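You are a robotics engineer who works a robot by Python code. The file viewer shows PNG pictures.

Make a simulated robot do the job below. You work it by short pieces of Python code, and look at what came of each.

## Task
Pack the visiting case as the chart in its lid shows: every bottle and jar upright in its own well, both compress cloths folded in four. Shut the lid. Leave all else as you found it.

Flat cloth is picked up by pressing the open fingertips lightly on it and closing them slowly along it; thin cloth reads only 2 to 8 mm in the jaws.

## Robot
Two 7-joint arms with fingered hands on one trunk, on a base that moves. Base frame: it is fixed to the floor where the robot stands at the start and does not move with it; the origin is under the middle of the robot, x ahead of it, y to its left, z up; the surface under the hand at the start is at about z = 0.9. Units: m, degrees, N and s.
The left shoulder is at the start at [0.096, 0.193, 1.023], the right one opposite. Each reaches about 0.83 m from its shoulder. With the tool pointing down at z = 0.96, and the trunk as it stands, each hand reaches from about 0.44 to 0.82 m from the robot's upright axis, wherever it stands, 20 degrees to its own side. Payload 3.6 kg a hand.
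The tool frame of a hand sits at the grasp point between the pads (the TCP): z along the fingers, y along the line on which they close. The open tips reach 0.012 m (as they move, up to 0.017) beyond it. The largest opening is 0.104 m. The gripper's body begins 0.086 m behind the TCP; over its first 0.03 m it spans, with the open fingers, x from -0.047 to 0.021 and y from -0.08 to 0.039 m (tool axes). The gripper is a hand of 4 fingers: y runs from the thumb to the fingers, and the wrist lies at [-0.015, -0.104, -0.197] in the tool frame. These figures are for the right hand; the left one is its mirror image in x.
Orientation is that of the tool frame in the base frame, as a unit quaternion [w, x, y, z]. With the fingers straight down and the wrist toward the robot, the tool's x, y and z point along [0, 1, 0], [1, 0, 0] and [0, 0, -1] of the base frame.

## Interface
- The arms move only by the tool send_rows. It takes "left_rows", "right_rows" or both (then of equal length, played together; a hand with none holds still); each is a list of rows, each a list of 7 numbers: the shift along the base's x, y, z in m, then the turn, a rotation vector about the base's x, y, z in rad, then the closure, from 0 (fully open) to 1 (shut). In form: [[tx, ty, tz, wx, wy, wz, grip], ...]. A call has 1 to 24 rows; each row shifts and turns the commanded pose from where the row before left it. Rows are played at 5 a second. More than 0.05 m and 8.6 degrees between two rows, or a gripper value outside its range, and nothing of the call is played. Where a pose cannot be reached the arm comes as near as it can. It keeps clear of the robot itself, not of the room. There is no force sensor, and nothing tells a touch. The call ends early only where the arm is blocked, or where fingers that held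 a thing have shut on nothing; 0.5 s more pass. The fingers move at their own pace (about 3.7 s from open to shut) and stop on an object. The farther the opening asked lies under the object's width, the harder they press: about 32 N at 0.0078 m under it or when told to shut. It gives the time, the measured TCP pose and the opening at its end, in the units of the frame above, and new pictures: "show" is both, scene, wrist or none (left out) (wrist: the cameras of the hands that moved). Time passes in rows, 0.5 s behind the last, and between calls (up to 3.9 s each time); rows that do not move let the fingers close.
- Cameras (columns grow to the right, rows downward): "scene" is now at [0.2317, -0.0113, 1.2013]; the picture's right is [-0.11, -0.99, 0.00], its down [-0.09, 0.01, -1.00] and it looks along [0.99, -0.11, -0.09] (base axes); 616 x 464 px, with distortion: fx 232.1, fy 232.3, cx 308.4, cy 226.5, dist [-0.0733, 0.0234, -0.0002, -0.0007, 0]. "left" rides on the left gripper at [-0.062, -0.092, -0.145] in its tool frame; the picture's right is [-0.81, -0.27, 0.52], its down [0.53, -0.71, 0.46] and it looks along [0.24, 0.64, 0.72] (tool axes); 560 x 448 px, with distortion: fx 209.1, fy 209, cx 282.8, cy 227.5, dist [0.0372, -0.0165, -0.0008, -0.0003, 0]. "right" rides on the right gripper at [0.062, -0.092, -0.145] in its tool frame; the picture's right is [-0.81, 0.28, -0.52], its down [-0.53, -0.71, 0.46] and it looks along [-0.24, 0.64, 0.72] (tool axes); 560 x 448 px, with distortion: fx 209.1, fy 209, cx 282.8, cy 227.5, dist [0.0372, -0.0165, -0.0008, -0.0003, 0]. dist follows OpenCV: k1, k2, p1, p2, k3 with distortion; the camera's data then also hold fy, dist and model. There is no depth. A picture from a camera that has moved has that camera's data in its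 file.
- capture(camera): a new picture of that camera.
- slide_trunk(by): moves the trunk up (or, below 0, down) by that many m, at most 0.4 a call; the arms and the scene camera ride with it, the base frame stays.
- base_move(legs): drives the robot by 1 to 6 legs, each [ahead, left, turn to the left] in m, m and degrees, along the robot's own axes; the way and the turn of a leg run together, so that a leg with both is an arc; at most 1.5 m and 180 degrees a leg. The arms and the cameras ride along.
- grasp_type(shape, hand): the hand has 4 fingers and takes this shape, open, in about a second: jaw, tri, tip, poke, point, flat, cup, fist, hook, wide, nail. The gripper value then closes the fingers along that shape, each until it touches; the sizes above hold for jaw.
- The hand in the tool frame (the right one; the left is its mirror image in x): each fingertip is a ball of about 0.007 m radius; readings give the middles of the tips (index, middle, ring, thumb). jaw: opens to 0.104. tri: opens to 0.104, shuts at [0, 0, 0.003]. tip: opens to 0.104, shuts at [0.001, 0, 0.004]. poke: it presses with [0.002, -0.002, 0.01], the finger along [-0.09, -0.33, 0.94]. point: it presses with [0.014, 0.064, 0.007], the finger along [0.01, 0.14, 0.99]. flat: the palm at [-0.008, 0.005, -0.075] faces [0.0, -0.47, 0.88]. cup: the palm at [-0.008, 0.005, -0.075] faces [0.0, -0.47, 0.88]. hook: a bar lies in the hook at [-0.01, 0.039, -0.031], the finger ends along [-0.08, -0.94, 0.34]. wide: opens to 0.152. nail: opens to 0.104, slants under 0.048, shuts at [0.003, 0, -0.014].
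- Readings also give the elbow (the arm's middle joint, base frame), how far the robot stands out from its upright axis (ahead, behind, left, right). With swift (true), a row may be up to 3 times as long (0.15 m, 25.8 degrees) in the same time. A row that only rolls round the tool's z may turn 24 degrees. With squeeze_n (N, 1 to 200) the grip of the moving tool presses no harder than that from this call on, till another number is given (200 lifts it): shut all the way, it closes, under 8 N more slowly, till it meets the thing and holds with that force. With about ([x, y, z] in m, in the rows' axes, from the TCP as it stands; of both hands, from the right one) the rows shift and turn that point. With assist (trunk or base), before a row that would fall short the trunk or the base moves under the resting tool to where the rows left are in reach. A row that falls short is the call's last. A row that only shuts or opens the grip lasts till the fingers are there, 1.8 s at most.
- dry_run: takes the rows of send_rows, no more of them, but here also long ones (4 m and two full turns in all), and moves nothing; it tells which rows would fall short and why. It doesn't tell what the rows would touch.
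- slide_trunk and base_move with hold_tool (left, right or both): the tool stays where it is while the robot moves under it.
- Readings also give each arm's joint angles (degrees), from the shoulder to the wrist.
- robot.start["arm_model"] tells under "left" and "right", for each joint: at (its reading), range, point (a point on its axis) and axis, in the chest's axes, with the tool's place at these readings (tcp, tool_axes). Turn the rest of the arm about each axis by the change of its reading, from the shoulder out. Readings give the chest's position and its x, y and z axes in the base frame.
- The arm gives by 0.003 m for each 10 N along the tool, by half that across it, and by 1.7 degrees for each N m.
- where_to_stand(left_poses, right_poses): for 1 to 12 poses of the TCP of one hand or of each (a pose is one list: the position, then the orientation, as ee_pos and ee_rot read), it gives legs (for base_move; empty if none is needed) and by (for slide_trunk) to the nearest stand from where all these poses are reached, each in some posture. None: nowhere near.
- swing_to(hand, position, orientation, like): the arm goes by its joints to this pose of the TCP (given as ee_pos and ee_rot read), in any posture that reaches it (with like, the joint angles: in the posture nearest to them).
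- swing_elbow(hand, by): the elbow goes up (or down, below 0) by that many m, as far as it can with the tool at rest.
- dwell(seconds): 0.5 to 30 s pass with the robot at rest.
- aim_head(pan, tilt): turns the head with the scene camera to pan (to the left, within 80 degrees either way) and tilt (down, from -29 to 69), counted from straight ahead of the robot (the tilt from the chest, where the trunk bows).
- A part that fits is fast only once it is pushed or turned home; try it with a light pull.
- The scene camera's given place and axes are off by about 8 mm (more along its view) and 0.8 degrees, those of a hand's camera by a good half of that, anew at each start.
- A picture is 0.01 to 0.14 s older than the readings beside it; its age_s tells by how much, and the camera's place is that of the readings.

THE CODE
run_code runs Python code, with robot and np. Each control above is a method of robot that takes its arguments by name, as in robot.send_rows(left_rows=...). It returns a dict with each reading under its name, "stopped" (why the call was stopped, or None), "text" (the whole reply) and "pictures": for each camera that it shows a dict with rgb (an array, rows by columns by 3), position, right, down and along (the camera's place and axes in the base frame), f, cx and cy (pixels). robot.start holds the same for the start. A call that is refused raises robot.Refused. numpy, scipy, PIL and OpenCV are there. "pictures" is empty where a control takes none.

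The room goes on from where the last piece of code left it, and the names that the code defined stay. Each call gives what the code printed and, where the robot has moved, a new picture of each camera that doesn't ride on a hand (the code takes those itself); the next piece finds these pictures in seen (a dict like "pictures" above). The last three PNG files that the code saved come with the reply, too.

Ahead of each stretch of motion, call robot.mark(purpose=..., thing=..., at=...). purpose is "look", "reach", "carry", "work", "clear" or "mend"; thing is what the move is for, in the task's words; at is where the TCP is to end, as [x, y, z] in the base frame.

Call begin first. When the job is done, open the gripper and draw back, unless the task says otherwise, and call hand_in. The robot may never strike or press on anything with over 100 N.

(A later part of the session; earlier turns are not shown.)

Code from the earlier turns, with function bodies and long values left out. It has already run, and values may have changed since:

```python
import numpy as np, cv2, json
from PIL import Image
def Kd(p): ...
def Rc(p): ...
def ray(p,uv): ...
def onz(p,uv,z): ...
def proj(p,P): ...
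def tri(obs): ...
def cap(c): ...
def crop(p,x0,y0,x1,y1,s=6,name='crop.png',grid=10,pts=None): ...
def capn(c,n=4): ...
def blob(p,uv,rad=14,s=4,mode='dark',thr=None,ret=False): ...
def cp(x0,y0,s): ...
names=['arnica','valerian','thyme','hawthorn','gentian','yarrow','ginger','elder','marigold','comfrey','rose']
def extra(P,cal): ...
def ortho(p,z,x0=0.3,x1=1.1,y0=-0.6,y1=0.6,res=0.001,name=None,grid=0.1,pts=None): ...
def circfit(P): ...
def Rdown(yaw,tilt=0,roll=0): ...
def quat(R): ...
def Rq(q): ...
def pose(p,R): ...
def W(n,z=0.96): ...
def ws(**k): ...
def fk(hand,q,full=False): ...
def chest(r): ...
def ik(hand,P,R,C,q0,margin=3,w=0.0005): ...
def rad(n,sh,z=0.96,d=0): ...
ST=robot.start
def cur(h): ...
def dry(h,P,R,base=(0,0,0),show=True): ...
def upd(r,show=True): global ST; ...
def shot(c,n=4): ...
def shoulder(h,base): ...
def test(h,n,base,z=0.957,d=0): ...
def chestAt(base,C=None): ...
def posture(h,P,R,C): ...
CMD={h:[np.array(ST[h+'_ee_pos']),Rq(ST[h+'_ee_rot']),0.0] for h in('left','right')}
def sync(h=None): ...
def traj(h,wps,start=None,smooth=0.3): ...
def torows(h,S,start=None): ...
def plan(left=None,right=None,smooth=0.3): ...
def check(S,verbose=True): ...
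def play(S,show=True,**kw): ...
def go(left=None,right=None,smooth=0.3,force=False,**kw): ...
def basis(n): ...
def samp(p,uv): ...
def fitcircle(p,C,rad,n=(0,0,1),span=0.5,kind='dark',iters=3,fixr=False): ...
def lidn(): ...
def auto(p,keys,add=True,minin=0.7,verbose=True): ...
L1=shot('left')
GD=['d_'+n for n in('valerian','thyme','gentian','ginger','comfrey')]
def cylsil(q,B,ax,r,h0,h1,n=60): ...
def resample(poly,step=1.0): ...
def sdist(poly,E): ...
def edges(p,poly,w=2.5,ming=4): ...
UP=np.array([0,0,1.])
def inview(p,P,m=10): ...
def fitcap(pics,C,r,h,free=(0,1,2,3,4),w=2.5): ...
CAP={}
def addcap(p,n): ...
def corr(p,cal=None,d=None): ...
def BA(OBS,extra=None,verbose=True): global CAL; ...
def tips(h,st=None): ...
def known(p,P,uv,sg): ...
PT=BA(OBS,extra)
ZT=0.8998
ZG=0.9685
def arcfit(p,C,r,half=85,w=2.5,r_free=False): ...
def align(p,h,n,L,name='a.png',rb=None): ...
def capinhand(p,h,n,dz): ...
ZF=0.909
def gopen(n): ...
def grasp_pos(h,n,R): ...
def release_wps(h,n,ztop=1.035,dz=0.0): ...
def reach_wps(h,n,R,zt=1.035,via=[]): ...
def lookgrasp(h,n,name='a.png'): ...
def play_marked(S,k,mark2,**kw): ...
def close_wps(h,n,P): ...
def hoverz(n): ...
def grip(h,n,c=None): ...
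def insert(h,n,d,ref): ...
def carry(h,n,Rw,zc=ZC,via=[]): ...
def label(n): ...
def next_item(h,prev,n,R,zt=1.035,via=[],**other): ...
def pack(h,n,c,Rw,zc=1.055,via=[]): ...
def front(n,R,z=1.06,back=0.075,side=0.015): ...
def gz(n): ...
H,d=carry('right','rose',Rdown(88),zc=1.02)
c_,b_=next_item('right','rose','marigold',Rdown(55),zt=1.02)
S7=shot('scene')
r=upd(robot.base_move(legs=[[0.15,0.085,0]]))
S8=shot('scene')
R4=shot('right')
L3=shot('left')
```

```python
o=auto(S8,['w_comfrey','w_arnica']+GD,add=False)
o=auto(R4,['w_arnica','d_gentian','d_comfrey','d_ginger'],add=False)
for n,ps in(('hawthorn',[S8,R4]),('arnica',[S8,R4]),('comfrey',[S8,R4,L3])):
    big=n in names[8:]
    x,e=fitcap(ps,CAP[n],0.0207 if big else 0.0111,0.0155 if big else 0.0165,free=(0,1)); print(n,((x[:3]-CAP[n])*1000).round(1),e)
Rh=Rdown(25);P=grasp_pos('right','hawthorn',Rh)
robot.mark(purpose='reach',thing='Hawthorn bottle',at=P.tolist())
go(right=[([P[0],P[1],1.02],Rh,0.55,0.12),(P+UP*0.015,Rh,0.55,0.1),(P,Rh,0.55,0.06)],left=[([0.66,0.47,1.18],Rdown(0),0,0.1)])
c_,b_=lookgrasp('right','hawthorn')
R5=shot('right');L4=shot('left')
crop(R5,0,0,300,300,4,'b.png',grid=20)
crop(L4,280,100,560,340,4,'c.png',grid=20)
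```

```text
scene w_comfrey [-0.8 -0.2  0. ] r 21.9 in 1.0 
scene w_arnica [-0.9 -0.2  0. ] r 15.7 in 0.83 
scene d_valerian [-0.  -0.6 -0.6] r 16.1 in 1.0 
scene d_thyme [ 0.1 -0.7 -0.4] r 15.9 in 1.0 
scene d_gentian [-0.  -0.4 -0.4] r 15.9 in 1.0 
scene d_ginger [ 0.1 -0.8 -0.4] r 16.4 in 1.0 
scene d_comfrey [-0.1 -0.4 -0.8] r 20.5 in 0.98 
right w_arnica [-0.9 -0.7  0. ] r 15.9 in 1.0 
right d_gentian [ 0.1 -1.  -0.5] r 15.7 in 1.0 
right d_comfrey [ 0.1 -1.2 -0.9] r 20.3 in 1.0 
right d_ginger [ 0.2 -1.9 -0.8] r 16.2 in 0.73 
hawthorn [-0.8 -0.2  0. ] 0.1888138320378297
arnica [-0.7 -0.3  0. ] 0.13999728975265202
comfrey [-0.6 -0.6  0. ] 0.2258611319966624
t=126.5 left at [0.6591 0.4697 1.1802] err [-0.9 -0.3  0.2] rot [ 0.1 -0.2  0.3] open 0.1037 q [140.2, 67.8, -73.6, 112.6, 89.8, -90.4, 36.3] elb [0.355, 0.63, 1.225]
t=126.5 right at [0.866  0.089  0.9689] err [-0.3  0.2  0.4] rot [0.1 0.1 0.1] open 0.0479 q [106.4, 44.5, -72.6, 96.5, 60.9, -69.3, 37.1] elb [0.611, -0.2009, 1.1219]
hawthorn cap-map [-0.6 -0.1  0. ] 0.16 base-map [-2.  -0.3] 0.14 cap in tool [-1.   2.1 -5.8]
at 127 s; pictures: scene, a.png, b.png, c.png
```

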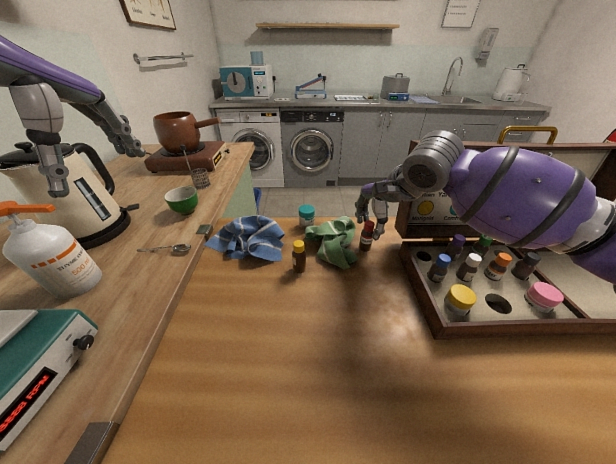

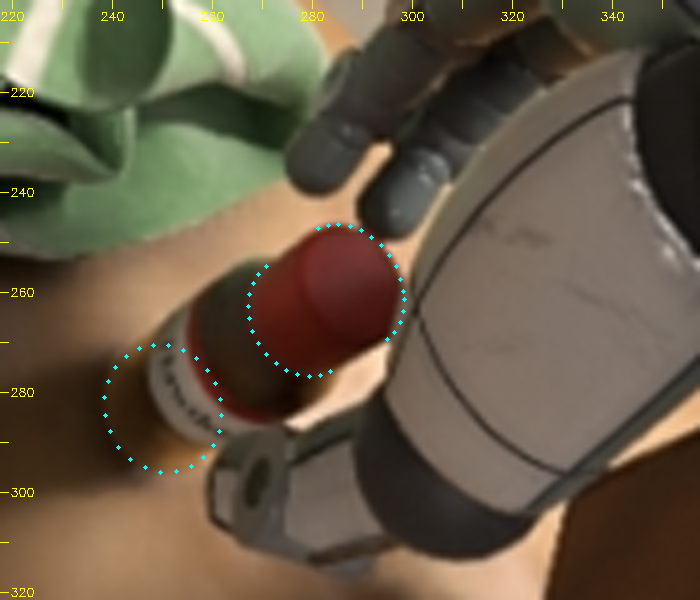

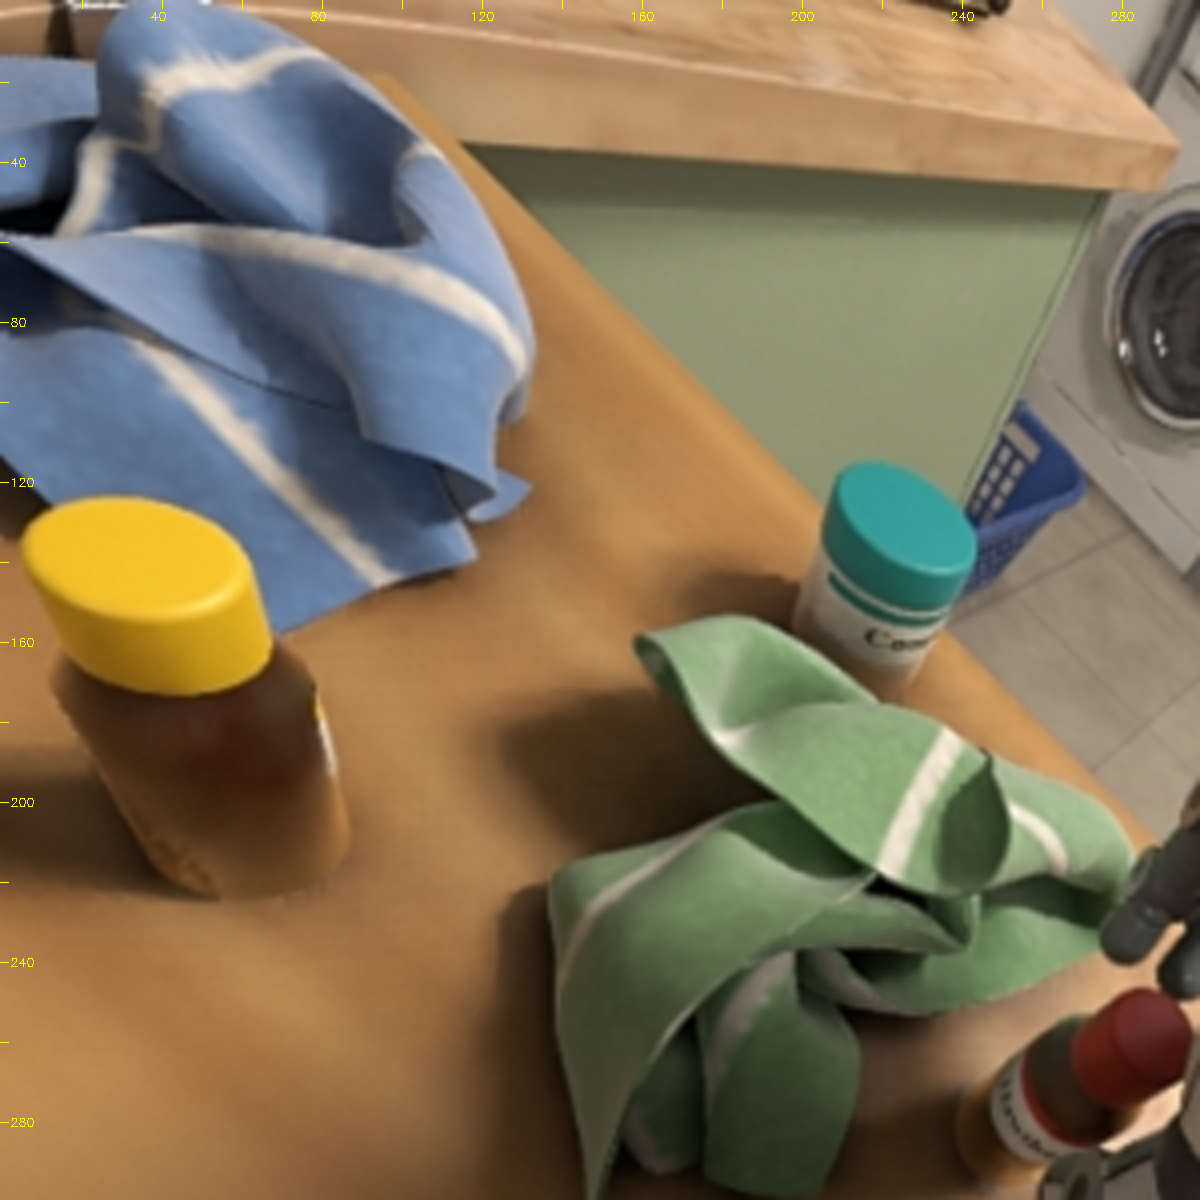

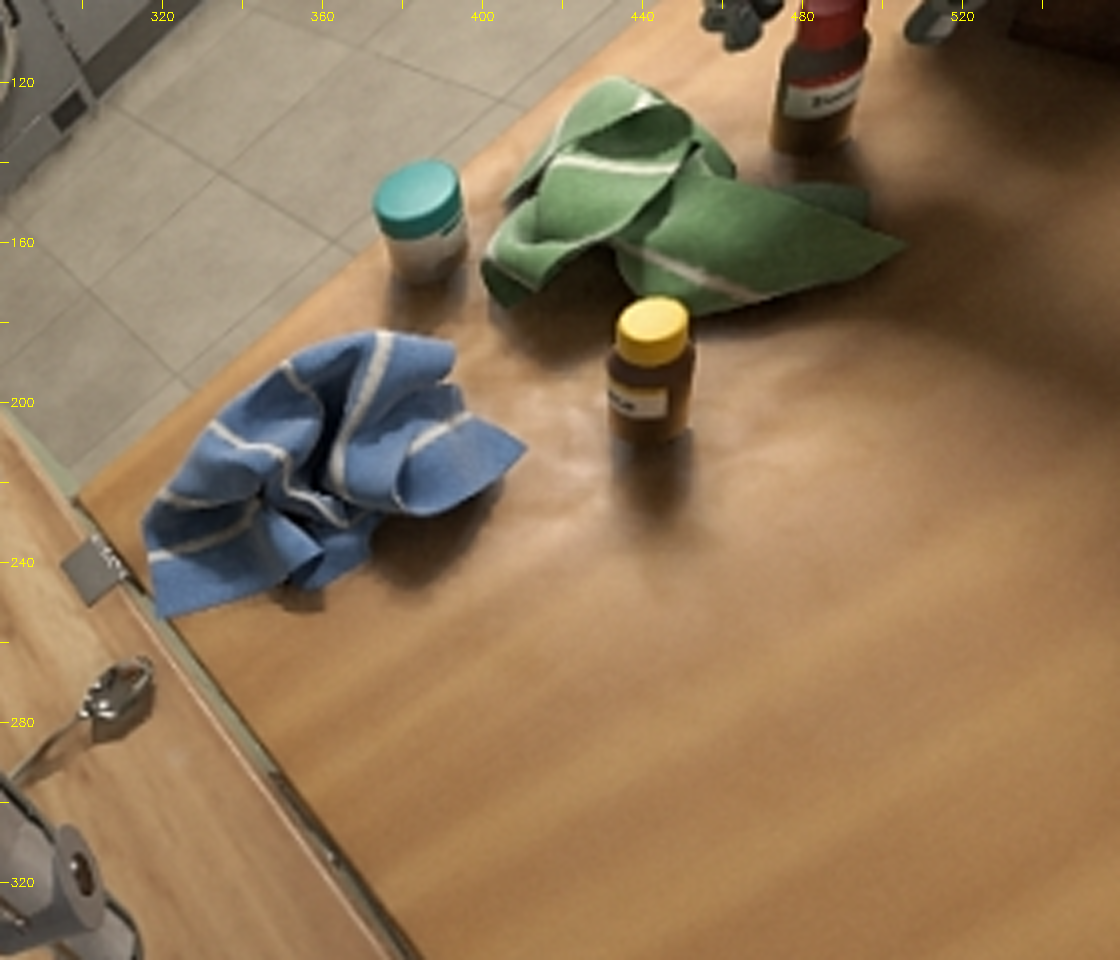

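```python
via=[([0.785,0.03,1.068],Rdown(20),1,0.18),([0.80,-0.17,1.07],Rdown(5),1,0.2)]
grip('right','hawthorn',c_)
P=CMD['right'][0];w=PT['w_hawthorn']-np.array([0.001,0.0005,0]);Rw=Rdown(2)
robot.mark(purpose='carry',thing='Hawthorn bottle',at=[w[0],w[1],0.9777])
go(right=[(P+UP*0.03,None,1,0.1),([P[0]-0.01,P[1],1.05],None,1,0.16)]+via+[([w[0],w[1],1.066],Rw,1,0.13),([w[0],w[1],hoverz('hawthorn')],Rw,1,0.09)])
H=shot('right');d=align(H,'right','hawthorn',ZG-ZT,name='b.png')
assert np.linalg.norm(d)<0.004
assert insert('right','hawthorn',d,H)
c_,b_=next_item('right','hawthorn','arnica',Rdown(32),zt=1.035,via=[([0.79,-0.12,1.04],Rdown(10),0.58,0.2),([0.765,0.05,1.04],Rdown(22),0.55,0.22)])
```

```text
t=129.7 right at [0.8659 0.0889 0.9689] err [-0.4  0.1  0.4] rot [0.1 0.1 0.1] open 0.0213 q [106.4, 44.5, -72.6, 96.6, 60.9, -69.4, 37.1] elb [0.611, -0.2009, 1.1219]
t=133.8 right at [ 0.8568 -0.2195  1.0125] err [-0.3  0.1  0.2] rot [-0.2 -0.1  0.1] open 0.0209 q [105.1, 78.1, -65.9, 93.1, 73.3, -66.8, 23.5] elb [0.483, -0.326, 1.155]
nbrs 1 [-0.7 -0.3  0. ] well-map [-0.8 -0.7  0. ] 0.08 base-TCP [ 0.7 -0.   0. ] 0.24 => shift [-0.2  0. ] gap 12.2
t=135.1 right at [ 0.8563 -0.2198  0.9789] err [-0.6 -0.3  1.2] rot [0.2 0.  0.1] open 0.0209 q [100.8, 78.9, -67.3, 93.5, 72.4, -61.4, 24.8] elb [0.478, -0.328, 1.149]
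slip mm [ 2.7 -1.5 -0. ] z err 1.2
Traceback (most recent call last):
  File "code39", line 9, in <module>
    assert insert('right','hawthorn',d,H)
           ~~~~~~^^^^^^^^^^^^^^^^^^^^^^^^
AssertionError
at 135 s; pictures: scene, b.png, c.png
```

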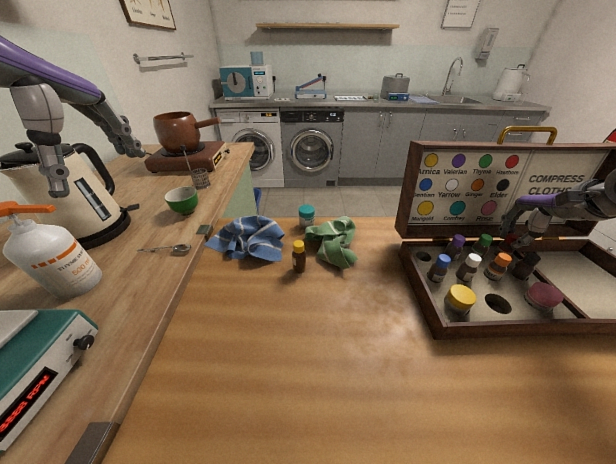

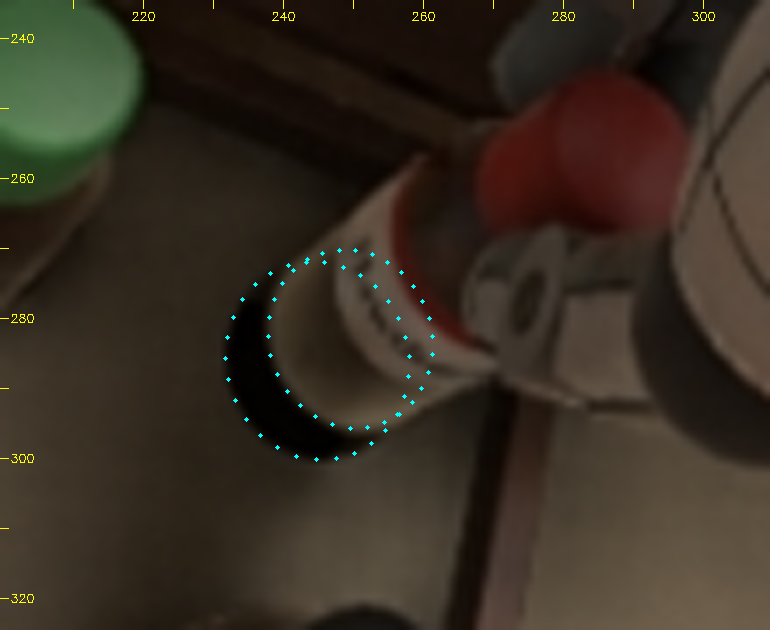

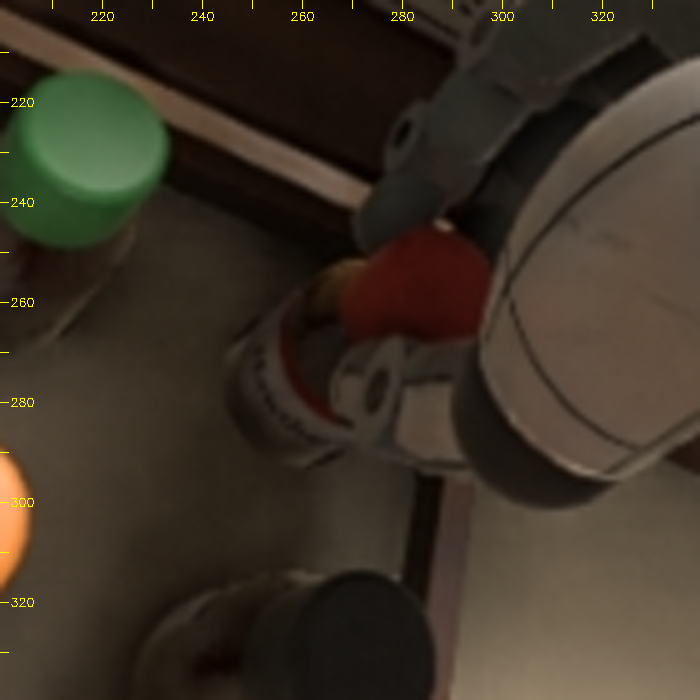

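```python
c_,b_=next_item('right','hawthorn','arnica',Rdown(32),zt=1.035,via=[([0.79,-0.12,1.04],Rdown(10),0.58,0.2),([0.765,0.05,1.04],Rdown(22),0.55,0.22)])
R6=shot('right')
crop(R6,100,0,400,300,4,'b.png',grid=20)
```

```text
t=141.0 right at [0.7726 0.2359 0.9689] err [-0.6  0.1  0.4] rot [-0.1 -0.2 -0.2] open 0.0445 q [107.9, 27.4, -77.1, 105.4, 52.9, -78.3, 54.8] elb [0.644, -0.113, 1.119]
arnica cap-map [-0.7 -0.2  0. ] 0.21 base-map [-2.2 -0.5] 0.19 cap in tool [-1.   2.3 -5.7]
at 141 s; pictures: scene, a.png, b.png
```

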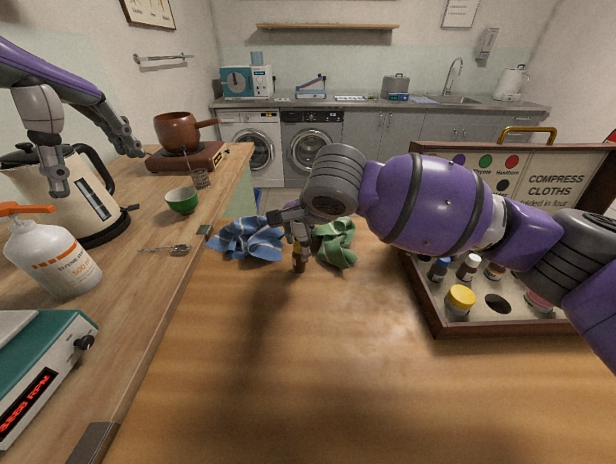

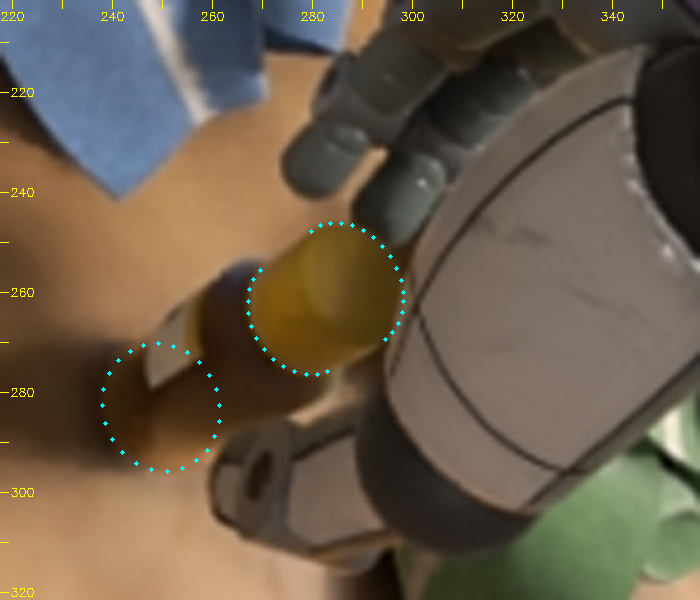

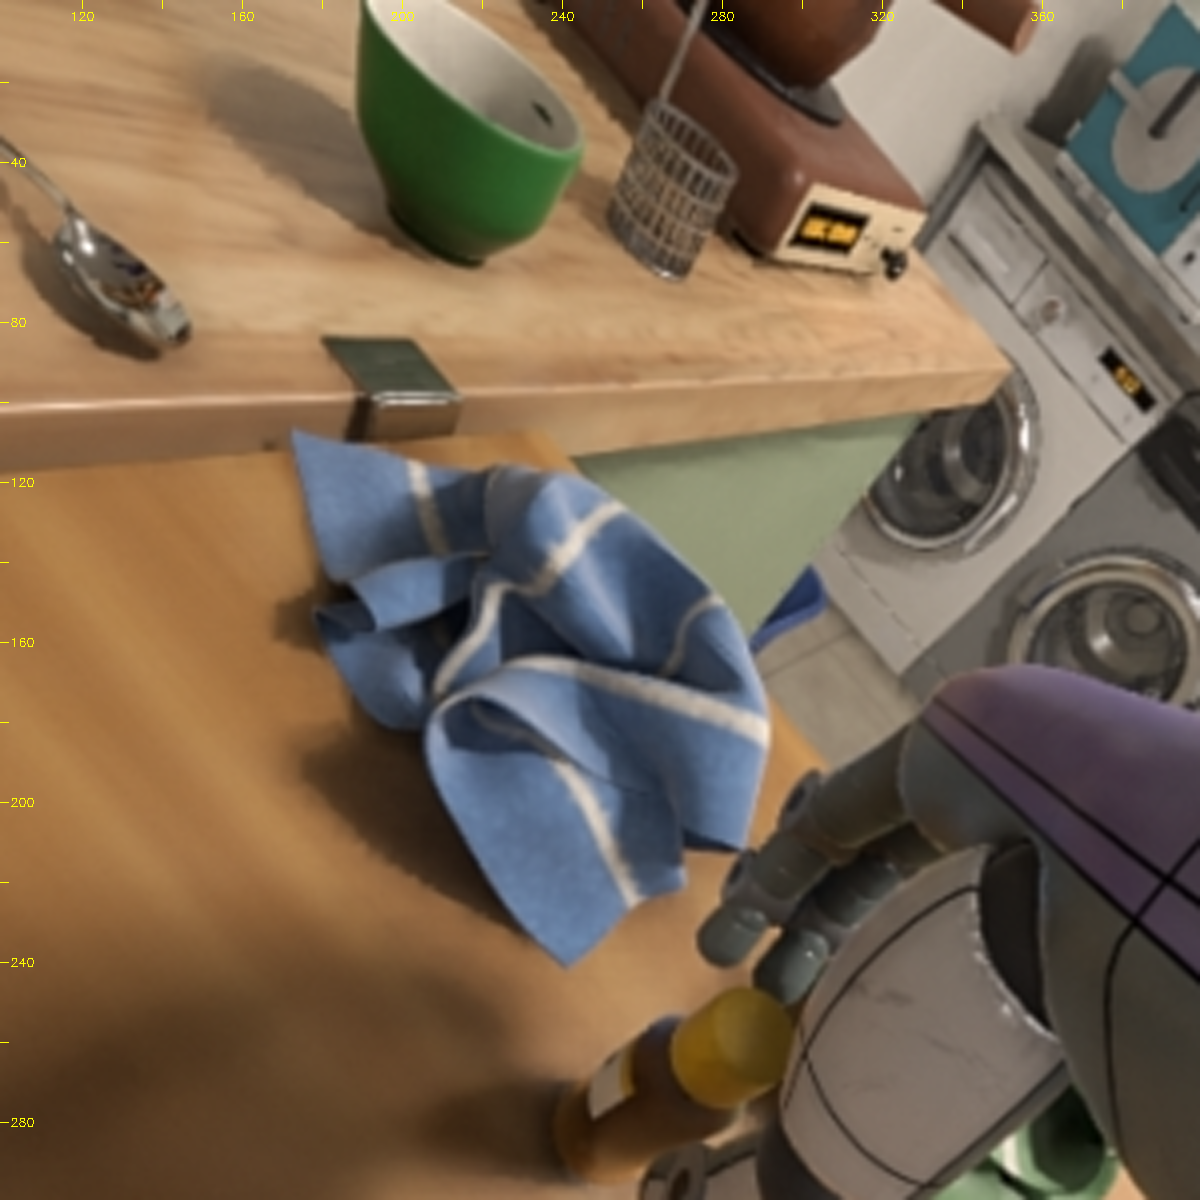

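```python
def insert(h,n,d,ref):
    P=CMD[h][0].copy();P[:2]+=d*0.85; zt=gz(n)+ZF-ZT
    go(**{h:[([P[0],P[1],hoverz(n)-0.007],None,1,0.03),([P[0],P[1],zt],None,1,0.05)]},smooth=0.2)
    p=shot(h); err=ST[h+'_ee_pos'][2]-zt
    crop(p,200,200,340,340,5,'c.png'); print('z err',round(err*1000,1))
    return err<0.003
grip('right','arnica',c_)
P=CMD['right'][0];w=PT['w_arnica']-np.array([0.001,0.0005,0]);Rw=Rdown(3)
robot.mark(purpose='carry',thing='Arnica bottle',at=[w[0],w[1],0.9777])
go(right=[(P+UP*0.03,None,1,0.1),([P[0],P[1]-0.01,1.05],None,1,0.16),([0.795,-0.02,1.068],Rdown(6),1,0.2),([w[0],w[1],1.062],Rw,1,0.1),([w[0],w[1],hoverz('arnica')],Rw,1,0.09)])
H=shot('right');d=align(H,'right','arnica',ZG-ZT,name='b.png')
assert np.linalg.norm(d)<0.004
assert insert('right','arnica',d,H)
ims=[ortho(p,0.935,x0=0.75,x1=1.02,y0=0.05,y1=0.35,res=0.0005,grid=0.05,pts=[CAP['comfrey']]) for p in(R4,L1,L4,S8)]
Image.fromarray(np.vstack([np.hstack(ims[:2]),np.hstack(ims[2:])])).save('a.png')
```

```text
t=143.9 right at [0.7727 0.2356 0.9692] err [-0.5 -0.2  0.7] rot [-0.1 -0.2 -0.2] open 0.0199 q [107.9, 27.4, -77.1, 105.4, 52.9, -78.3, 54.8] elb [0.644, -0.114, 1.119]
t=147.5 right at [ 0.8243 -0.0365  1.0126] err [-0.  -0.1  0.3] rot [ 0.1 -0.2 -0.1] open 0.0194 q [107.9, 63.4, -68.9, 112.7, 60.0, -80.7, 54.6] elb [0.548, -0.281, 1.146]
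nbrs 0 [0. 0. 0.] well-map [-0.6 -0.5  0. ] 0.05 base-TCP [-1.5  0.7  0. ] 0.17 => shift [ 1.7 -0.7] gap 12.3
t=149.0 right at [ 0.8253 -0.037   0.9794] err [-0.5 -0.   1.7] rot [ 0.1 -0.2 -0.1] open 0.0194 q [103.7, 63.9, -70.1, 113.0, 56.3, -76.9, 56.0] elb [0.544, -0.283, 1.134]
z err 1.7
at 149 s; pictures: scene, b.png, c.png, a.png
```

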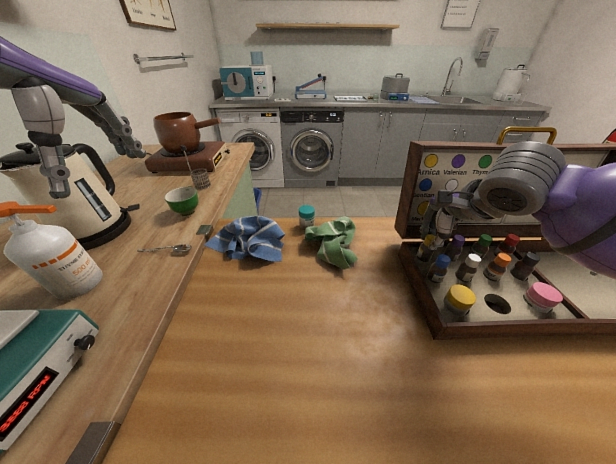

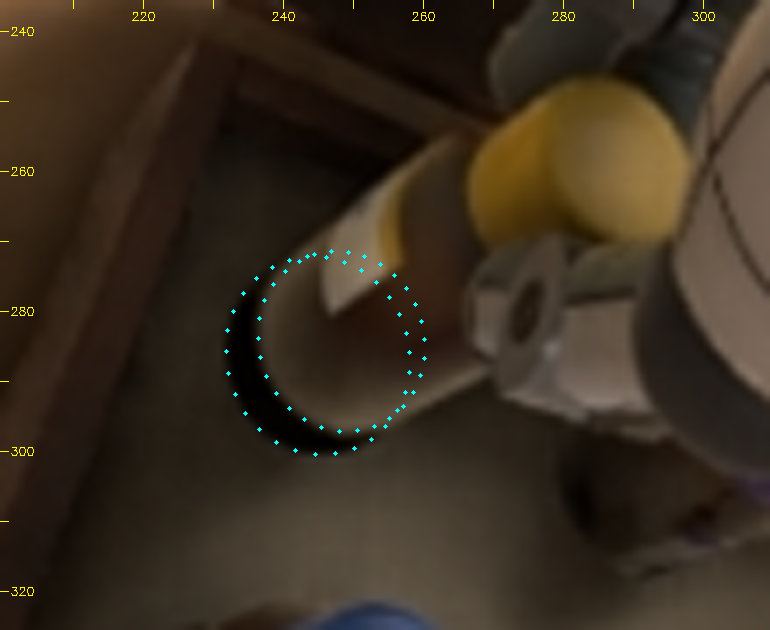

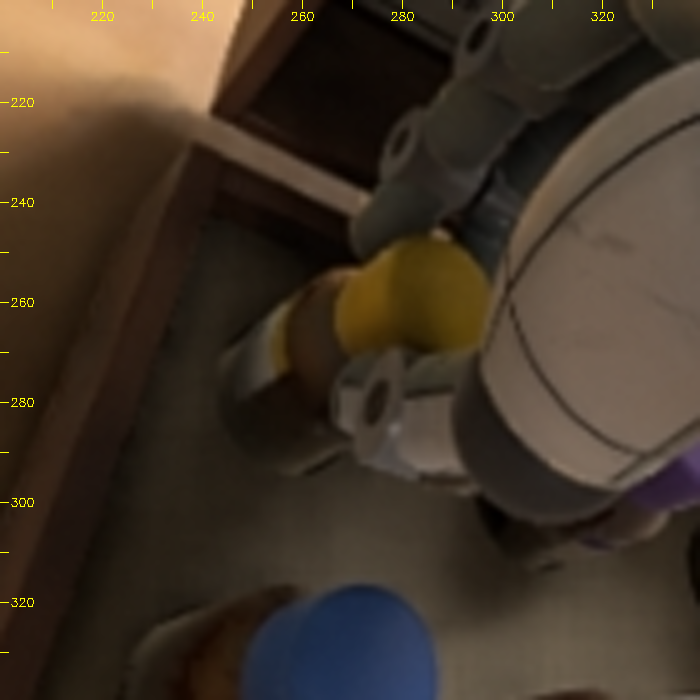

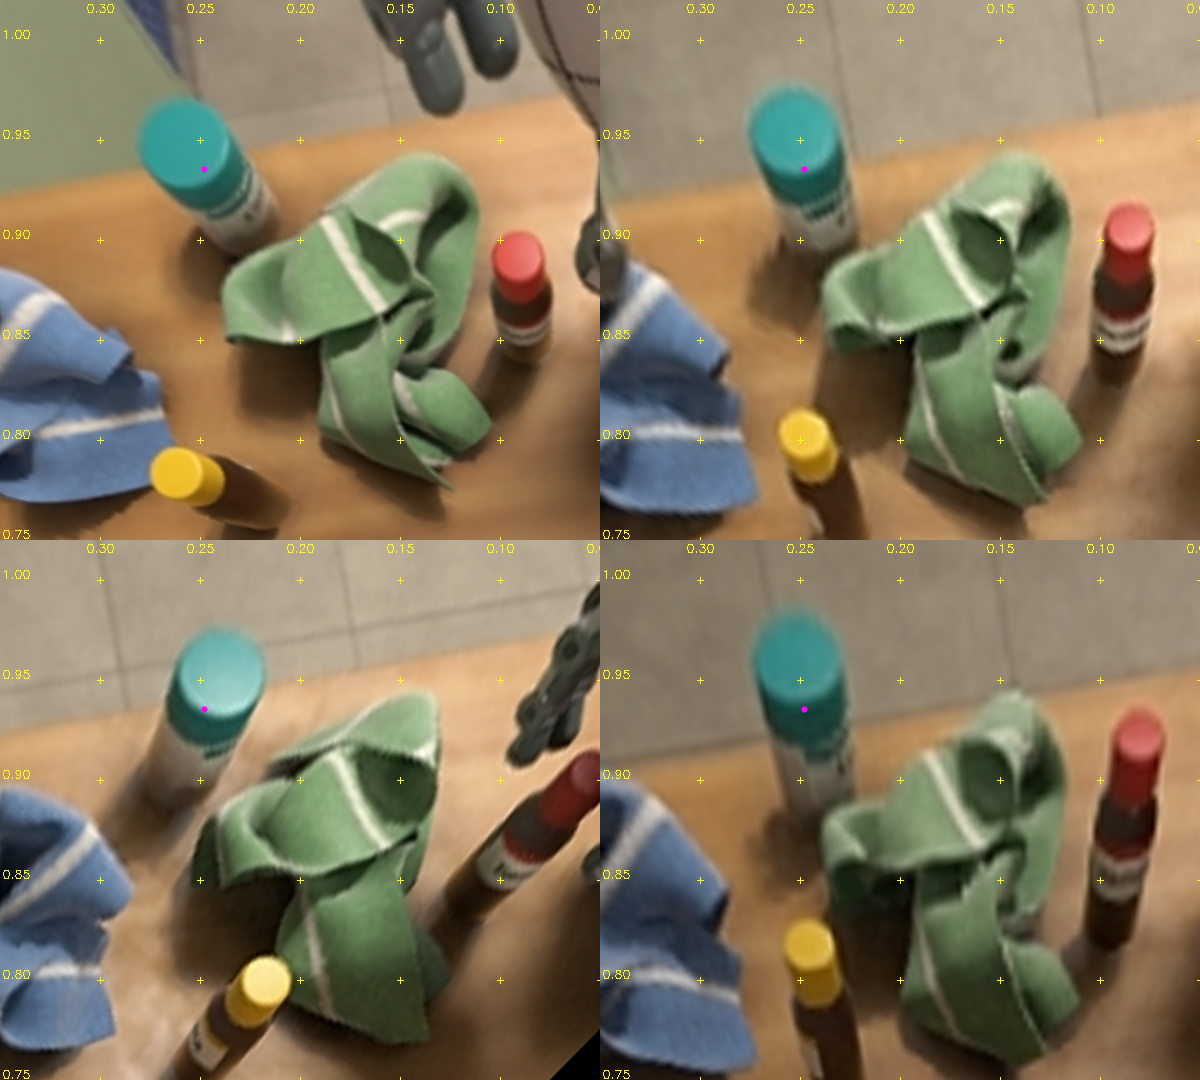

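```python
def gopen(n): return 0.55 if n in names[:8] else 0.41
c_,b_=next_item('right','arnica','comfrey',Rdown(22),zt=1.02,via=[([0.785,-0.01,1.04],Rdown(8),0.55,0.18),([0.795,0.09,1.04],Rdown(18),0.45,0.22)])
R7=shot('right')
crop(R7,0,100,400,448,3,'b.png',grid=20)
```

```text
t=154.5 right at [0.9325 0.2473 0.9503] err [-0.3 -0.5  0.3] rot [-0.1  0.1 -0.2] open 0.0605 q [109.6, 10.6, -75.2, 57.0, 54.6, -65.4, 36.2] elb [0.651, -0.022, 1.124]
comfrey cap-map [-1.3 -0.7  0. ] 0.17 base-map [-2.7 -1. ] 0.11 cap in tool [-0.6  1.6 -2.4]
at 155 s; pictures: scene, a.png, b.png
```

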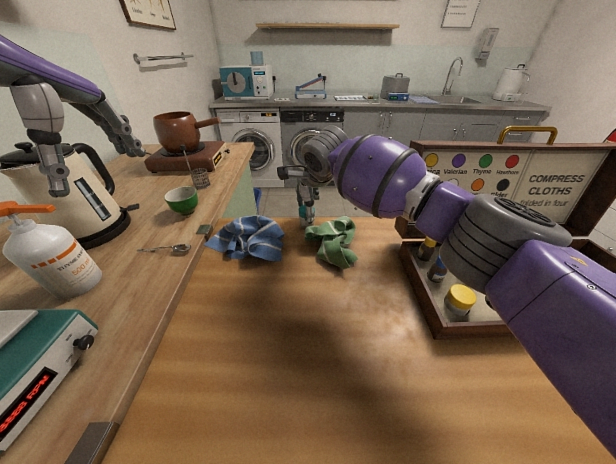

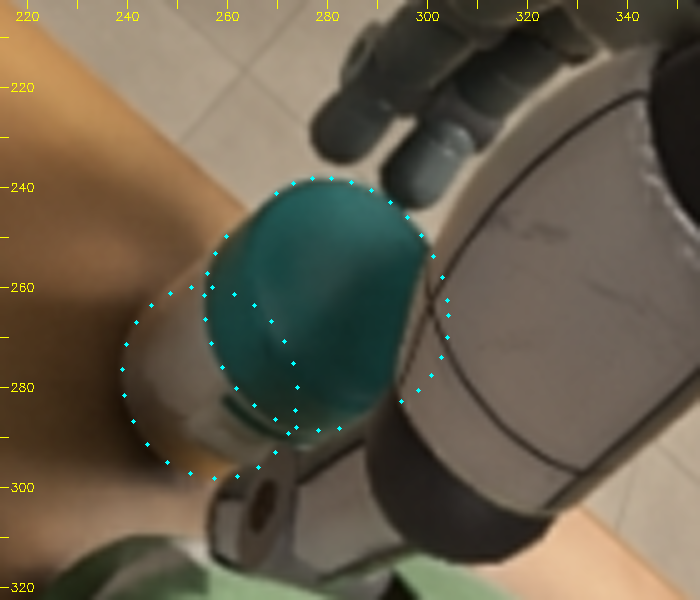

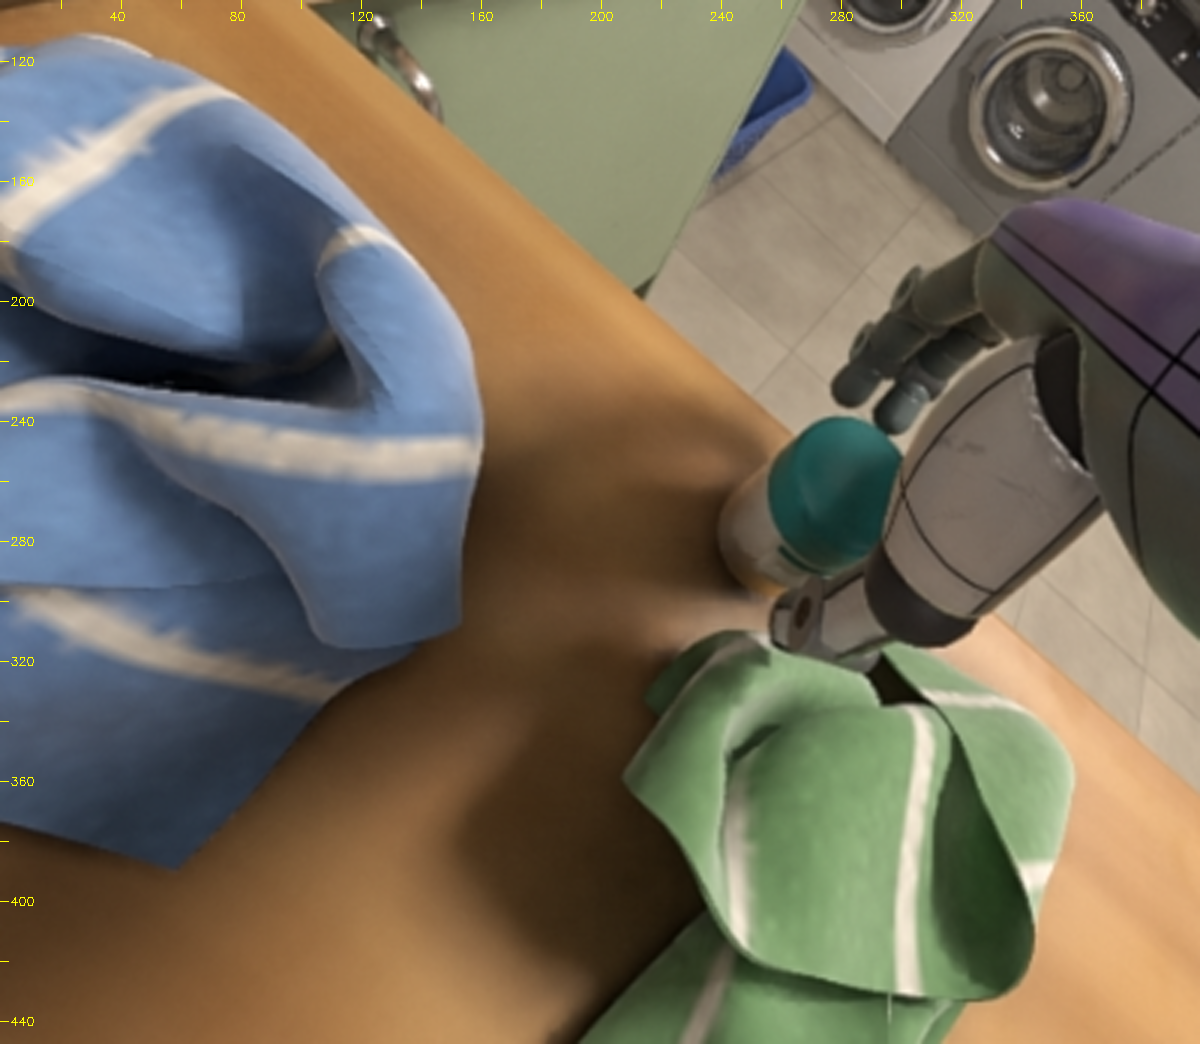

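```python
grip('right','comfrey',c_)
H,d=carry('right','comfrey',Rdown(88),zc=1.03,via=[([0.72,0.05,1.035],Rdown(50),1,0.2),([0.70,-0.10,1.035],Rdown(80),1,0.2)])
assert np.linalg.norm(d)<0.004
assert insert('right','comfrey',d,H)
S9=shot('scene');L5=shot('left')
crop(S9,190,195,380,285,6,'a.png')
```

```text
t=156.7 right at [0.9325 0.2473 0.951 ] err [-0.3 -0.5  1. ] rot [-0.2 -0.  -0.2] open 0.0357 q [109.7, 10.6, -75.2, 57.1, 54.5, -65.4, 36.2] elb [0.651, -0.022, 1.124]
t=160.9 right at [ 0.7185 -0.1498  0.9946] err [-0.7 -0.2  0.9] rot [-0.1  0.1  0.2] open 0.0363 q [91.8, 83.0, -55.6, 96.9, 121.2, -82.4, -65.2] elb [0.456, -0.338, 1.152]
nbrs 0 [0. 0. 0.] well-map [-0.1 -0.3  0. ] 0.07 base-TCP [-0.5  0.   0. ] 0.19 => shift [1.4 0.2] gap 12.9
t=162.3 right at [ 0.7193 -0.1495  0.961 ] err [-1.1 -0.   1.8] rot [-0.2  0.1  0.1] open 0.0363 q [87.7, 83.0, -57.3, 96.9, 120.7, -77.8, -68.4] elb [0.455, -0.338, 1.147]
z err 1.8
at 162 s; pictures: scene, b.png, c.png, a.png
```

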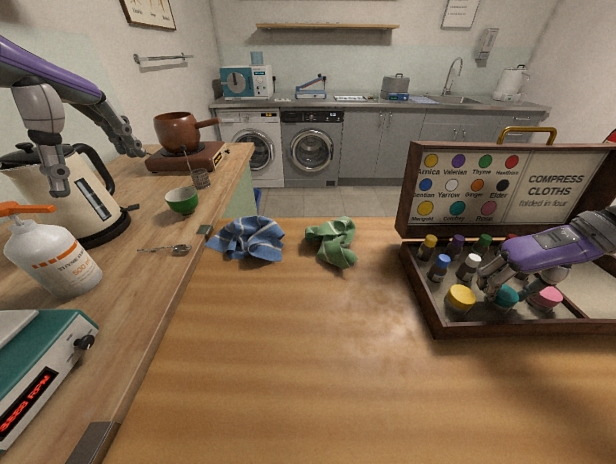

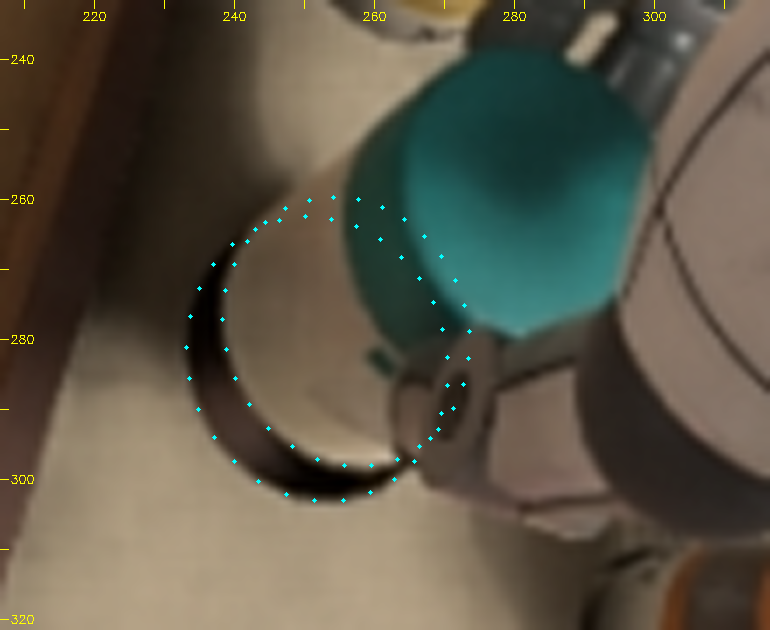

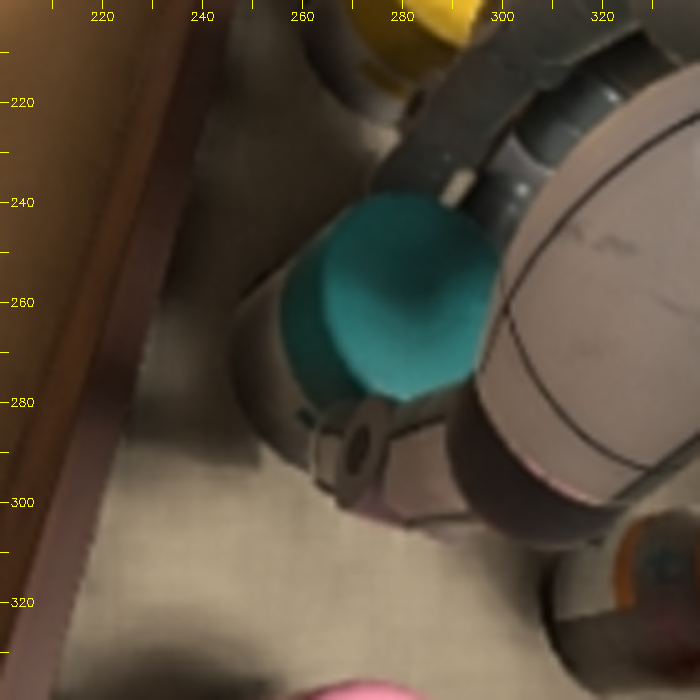

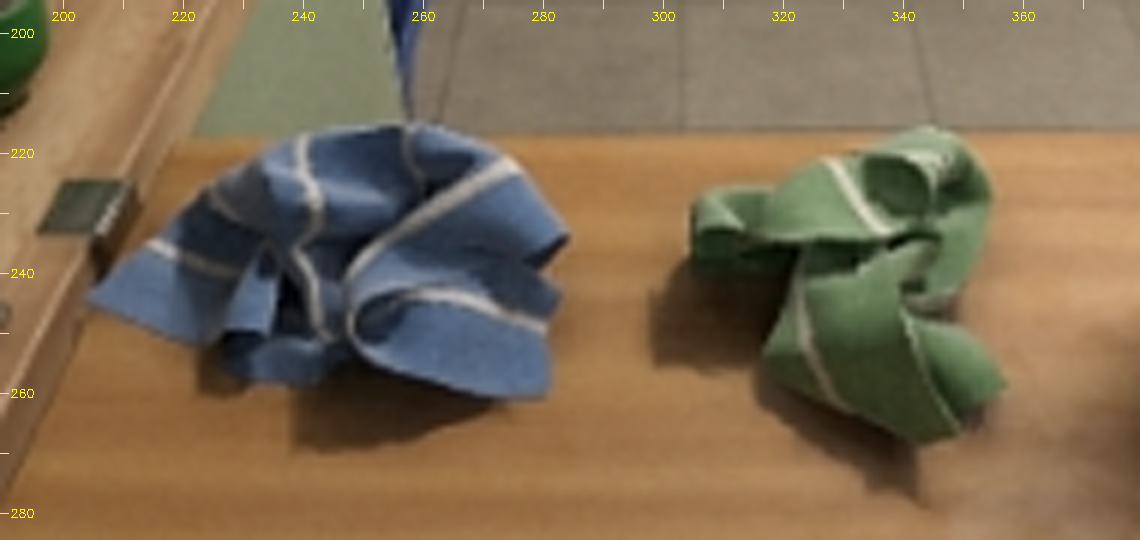

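```python
def T(*obs):
    P,e=tri([(corr(p),uv) for p,uv in obs]); print(P.round(4),[x.tolist() for x in e]); return P
s9=cp(190,195,6);l3=cp(280,100,4);r6=cp(100,0,4);r7=cp(0,100,3);r5=cp(0,0,4);r4=cp(0,0,2)
print('blue A');bA=T((S9,s9(84,298)),(L3,l3(403,612)),(R6,r6(291,429)),(L4,l3(155,617)))
print('blue A stripe end');T((S9,s9(150,243)),(L3,l3(411,545)),(R6,r6(416,461)),(L4,l3(147,558)))
print('blue A edge 1st pleat');T((L3,l3(640,610)),(R6,r6(374,628)),(S9,s9(266,332)),(L4,l3(324,553)))
print('blue B');bB=T((S9,s9(549,397)),(L3,l3(957,559)),(R6,r6(566,967)),(L4,l3(528,448)),(R7,r7(179,869)))
print('blue B stripe end');T((S9,s9(548,328)),(L3,l3(892,500)),(R6,r6(635,902)),(L4,l3(470,415)),(R7,r7(336,693)))
print('blue B near edge loop');T((S9,s9(350,320)),(L3,l3(776,582)),(R6,r6(432,755)),(L4,l3(398,490)))
print('blue far-right corner?');T((R5,r5(532,487)),(R4,r4(353,340)))
print('green G1');g1=T((S9,s9(922,443)),(L4,l3(906,243)),(R4,r4(334,583)))
print('green stripe end near G1');T((S9,s9(843,413)),(L4,l3(755,300)))
print('counter edge');T((R6,r6(460,398)),(L3,l3(362,505)),(S9,s9(133,180)))
crop(R4,150,180,290,310,8,'a.png');crop(L4,390,100,520,190,9,'b.png');crop(L1,290,155,390,240,10,'c.png')
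```

```text
blue A
[0.8119 0.4927 0.8997] [[-0.2, -0.2], [0.2, -0.1], [0.8, 0.3], [0.1, 0.5]]
blue A stripe end
[0.8507 0.4812 0.8999] [[-0.0, -0.3], [-0.1, -0.2], [-0.1, 0.2], [0.2, 0.3]]
blue A edge 1st pleat
[0.7852 0.394  0.9194] [[0.7, -0.3], [0.7, -0.3], [-0.2, 0.4], [-0.3, 0.2]]
blue B
[0.7919 0.2824 0.8986] [[0.2, -0.4], [0.0, 0.4], [0.2, 0.4], [0.2, 0.2], [-0.3, -1.4]]
blue B stripe end
[0.8241 0.2918 0.9019] [[-0.1, 0.2], [-0.2, -0.7], [-0.2, 0.5], [0.2, -0.2], [-1.4, -0.2]]
blue B near edge loop
[0.7808 0.3493 0.9339] [[2.2, 1.5], [0.4, 0.8], [6.0, -8.1], [1.4, 3.0]]
blue far-right corner?
[0.8741 0.3222 0.8978] [[-0.5, -0.0], [0.3, 0.0]]
green G1
[0.7768 0.1304 0.9188] [[4.1, -1.1], [-2.1, 2.9], [-2.4, -3.1]]
green stripe end near G1
[0.8003 0.1682 0.9008] [[0.3, -0.4], [-0.0, 0.6]]
counter edge
[0.8757 0.4997 0.9129] [[-0.1, 0.3], [0.2, -0.3], [-0.3, -0.0]]
at 162 s; pictures: a.png, b.png, c.png
```

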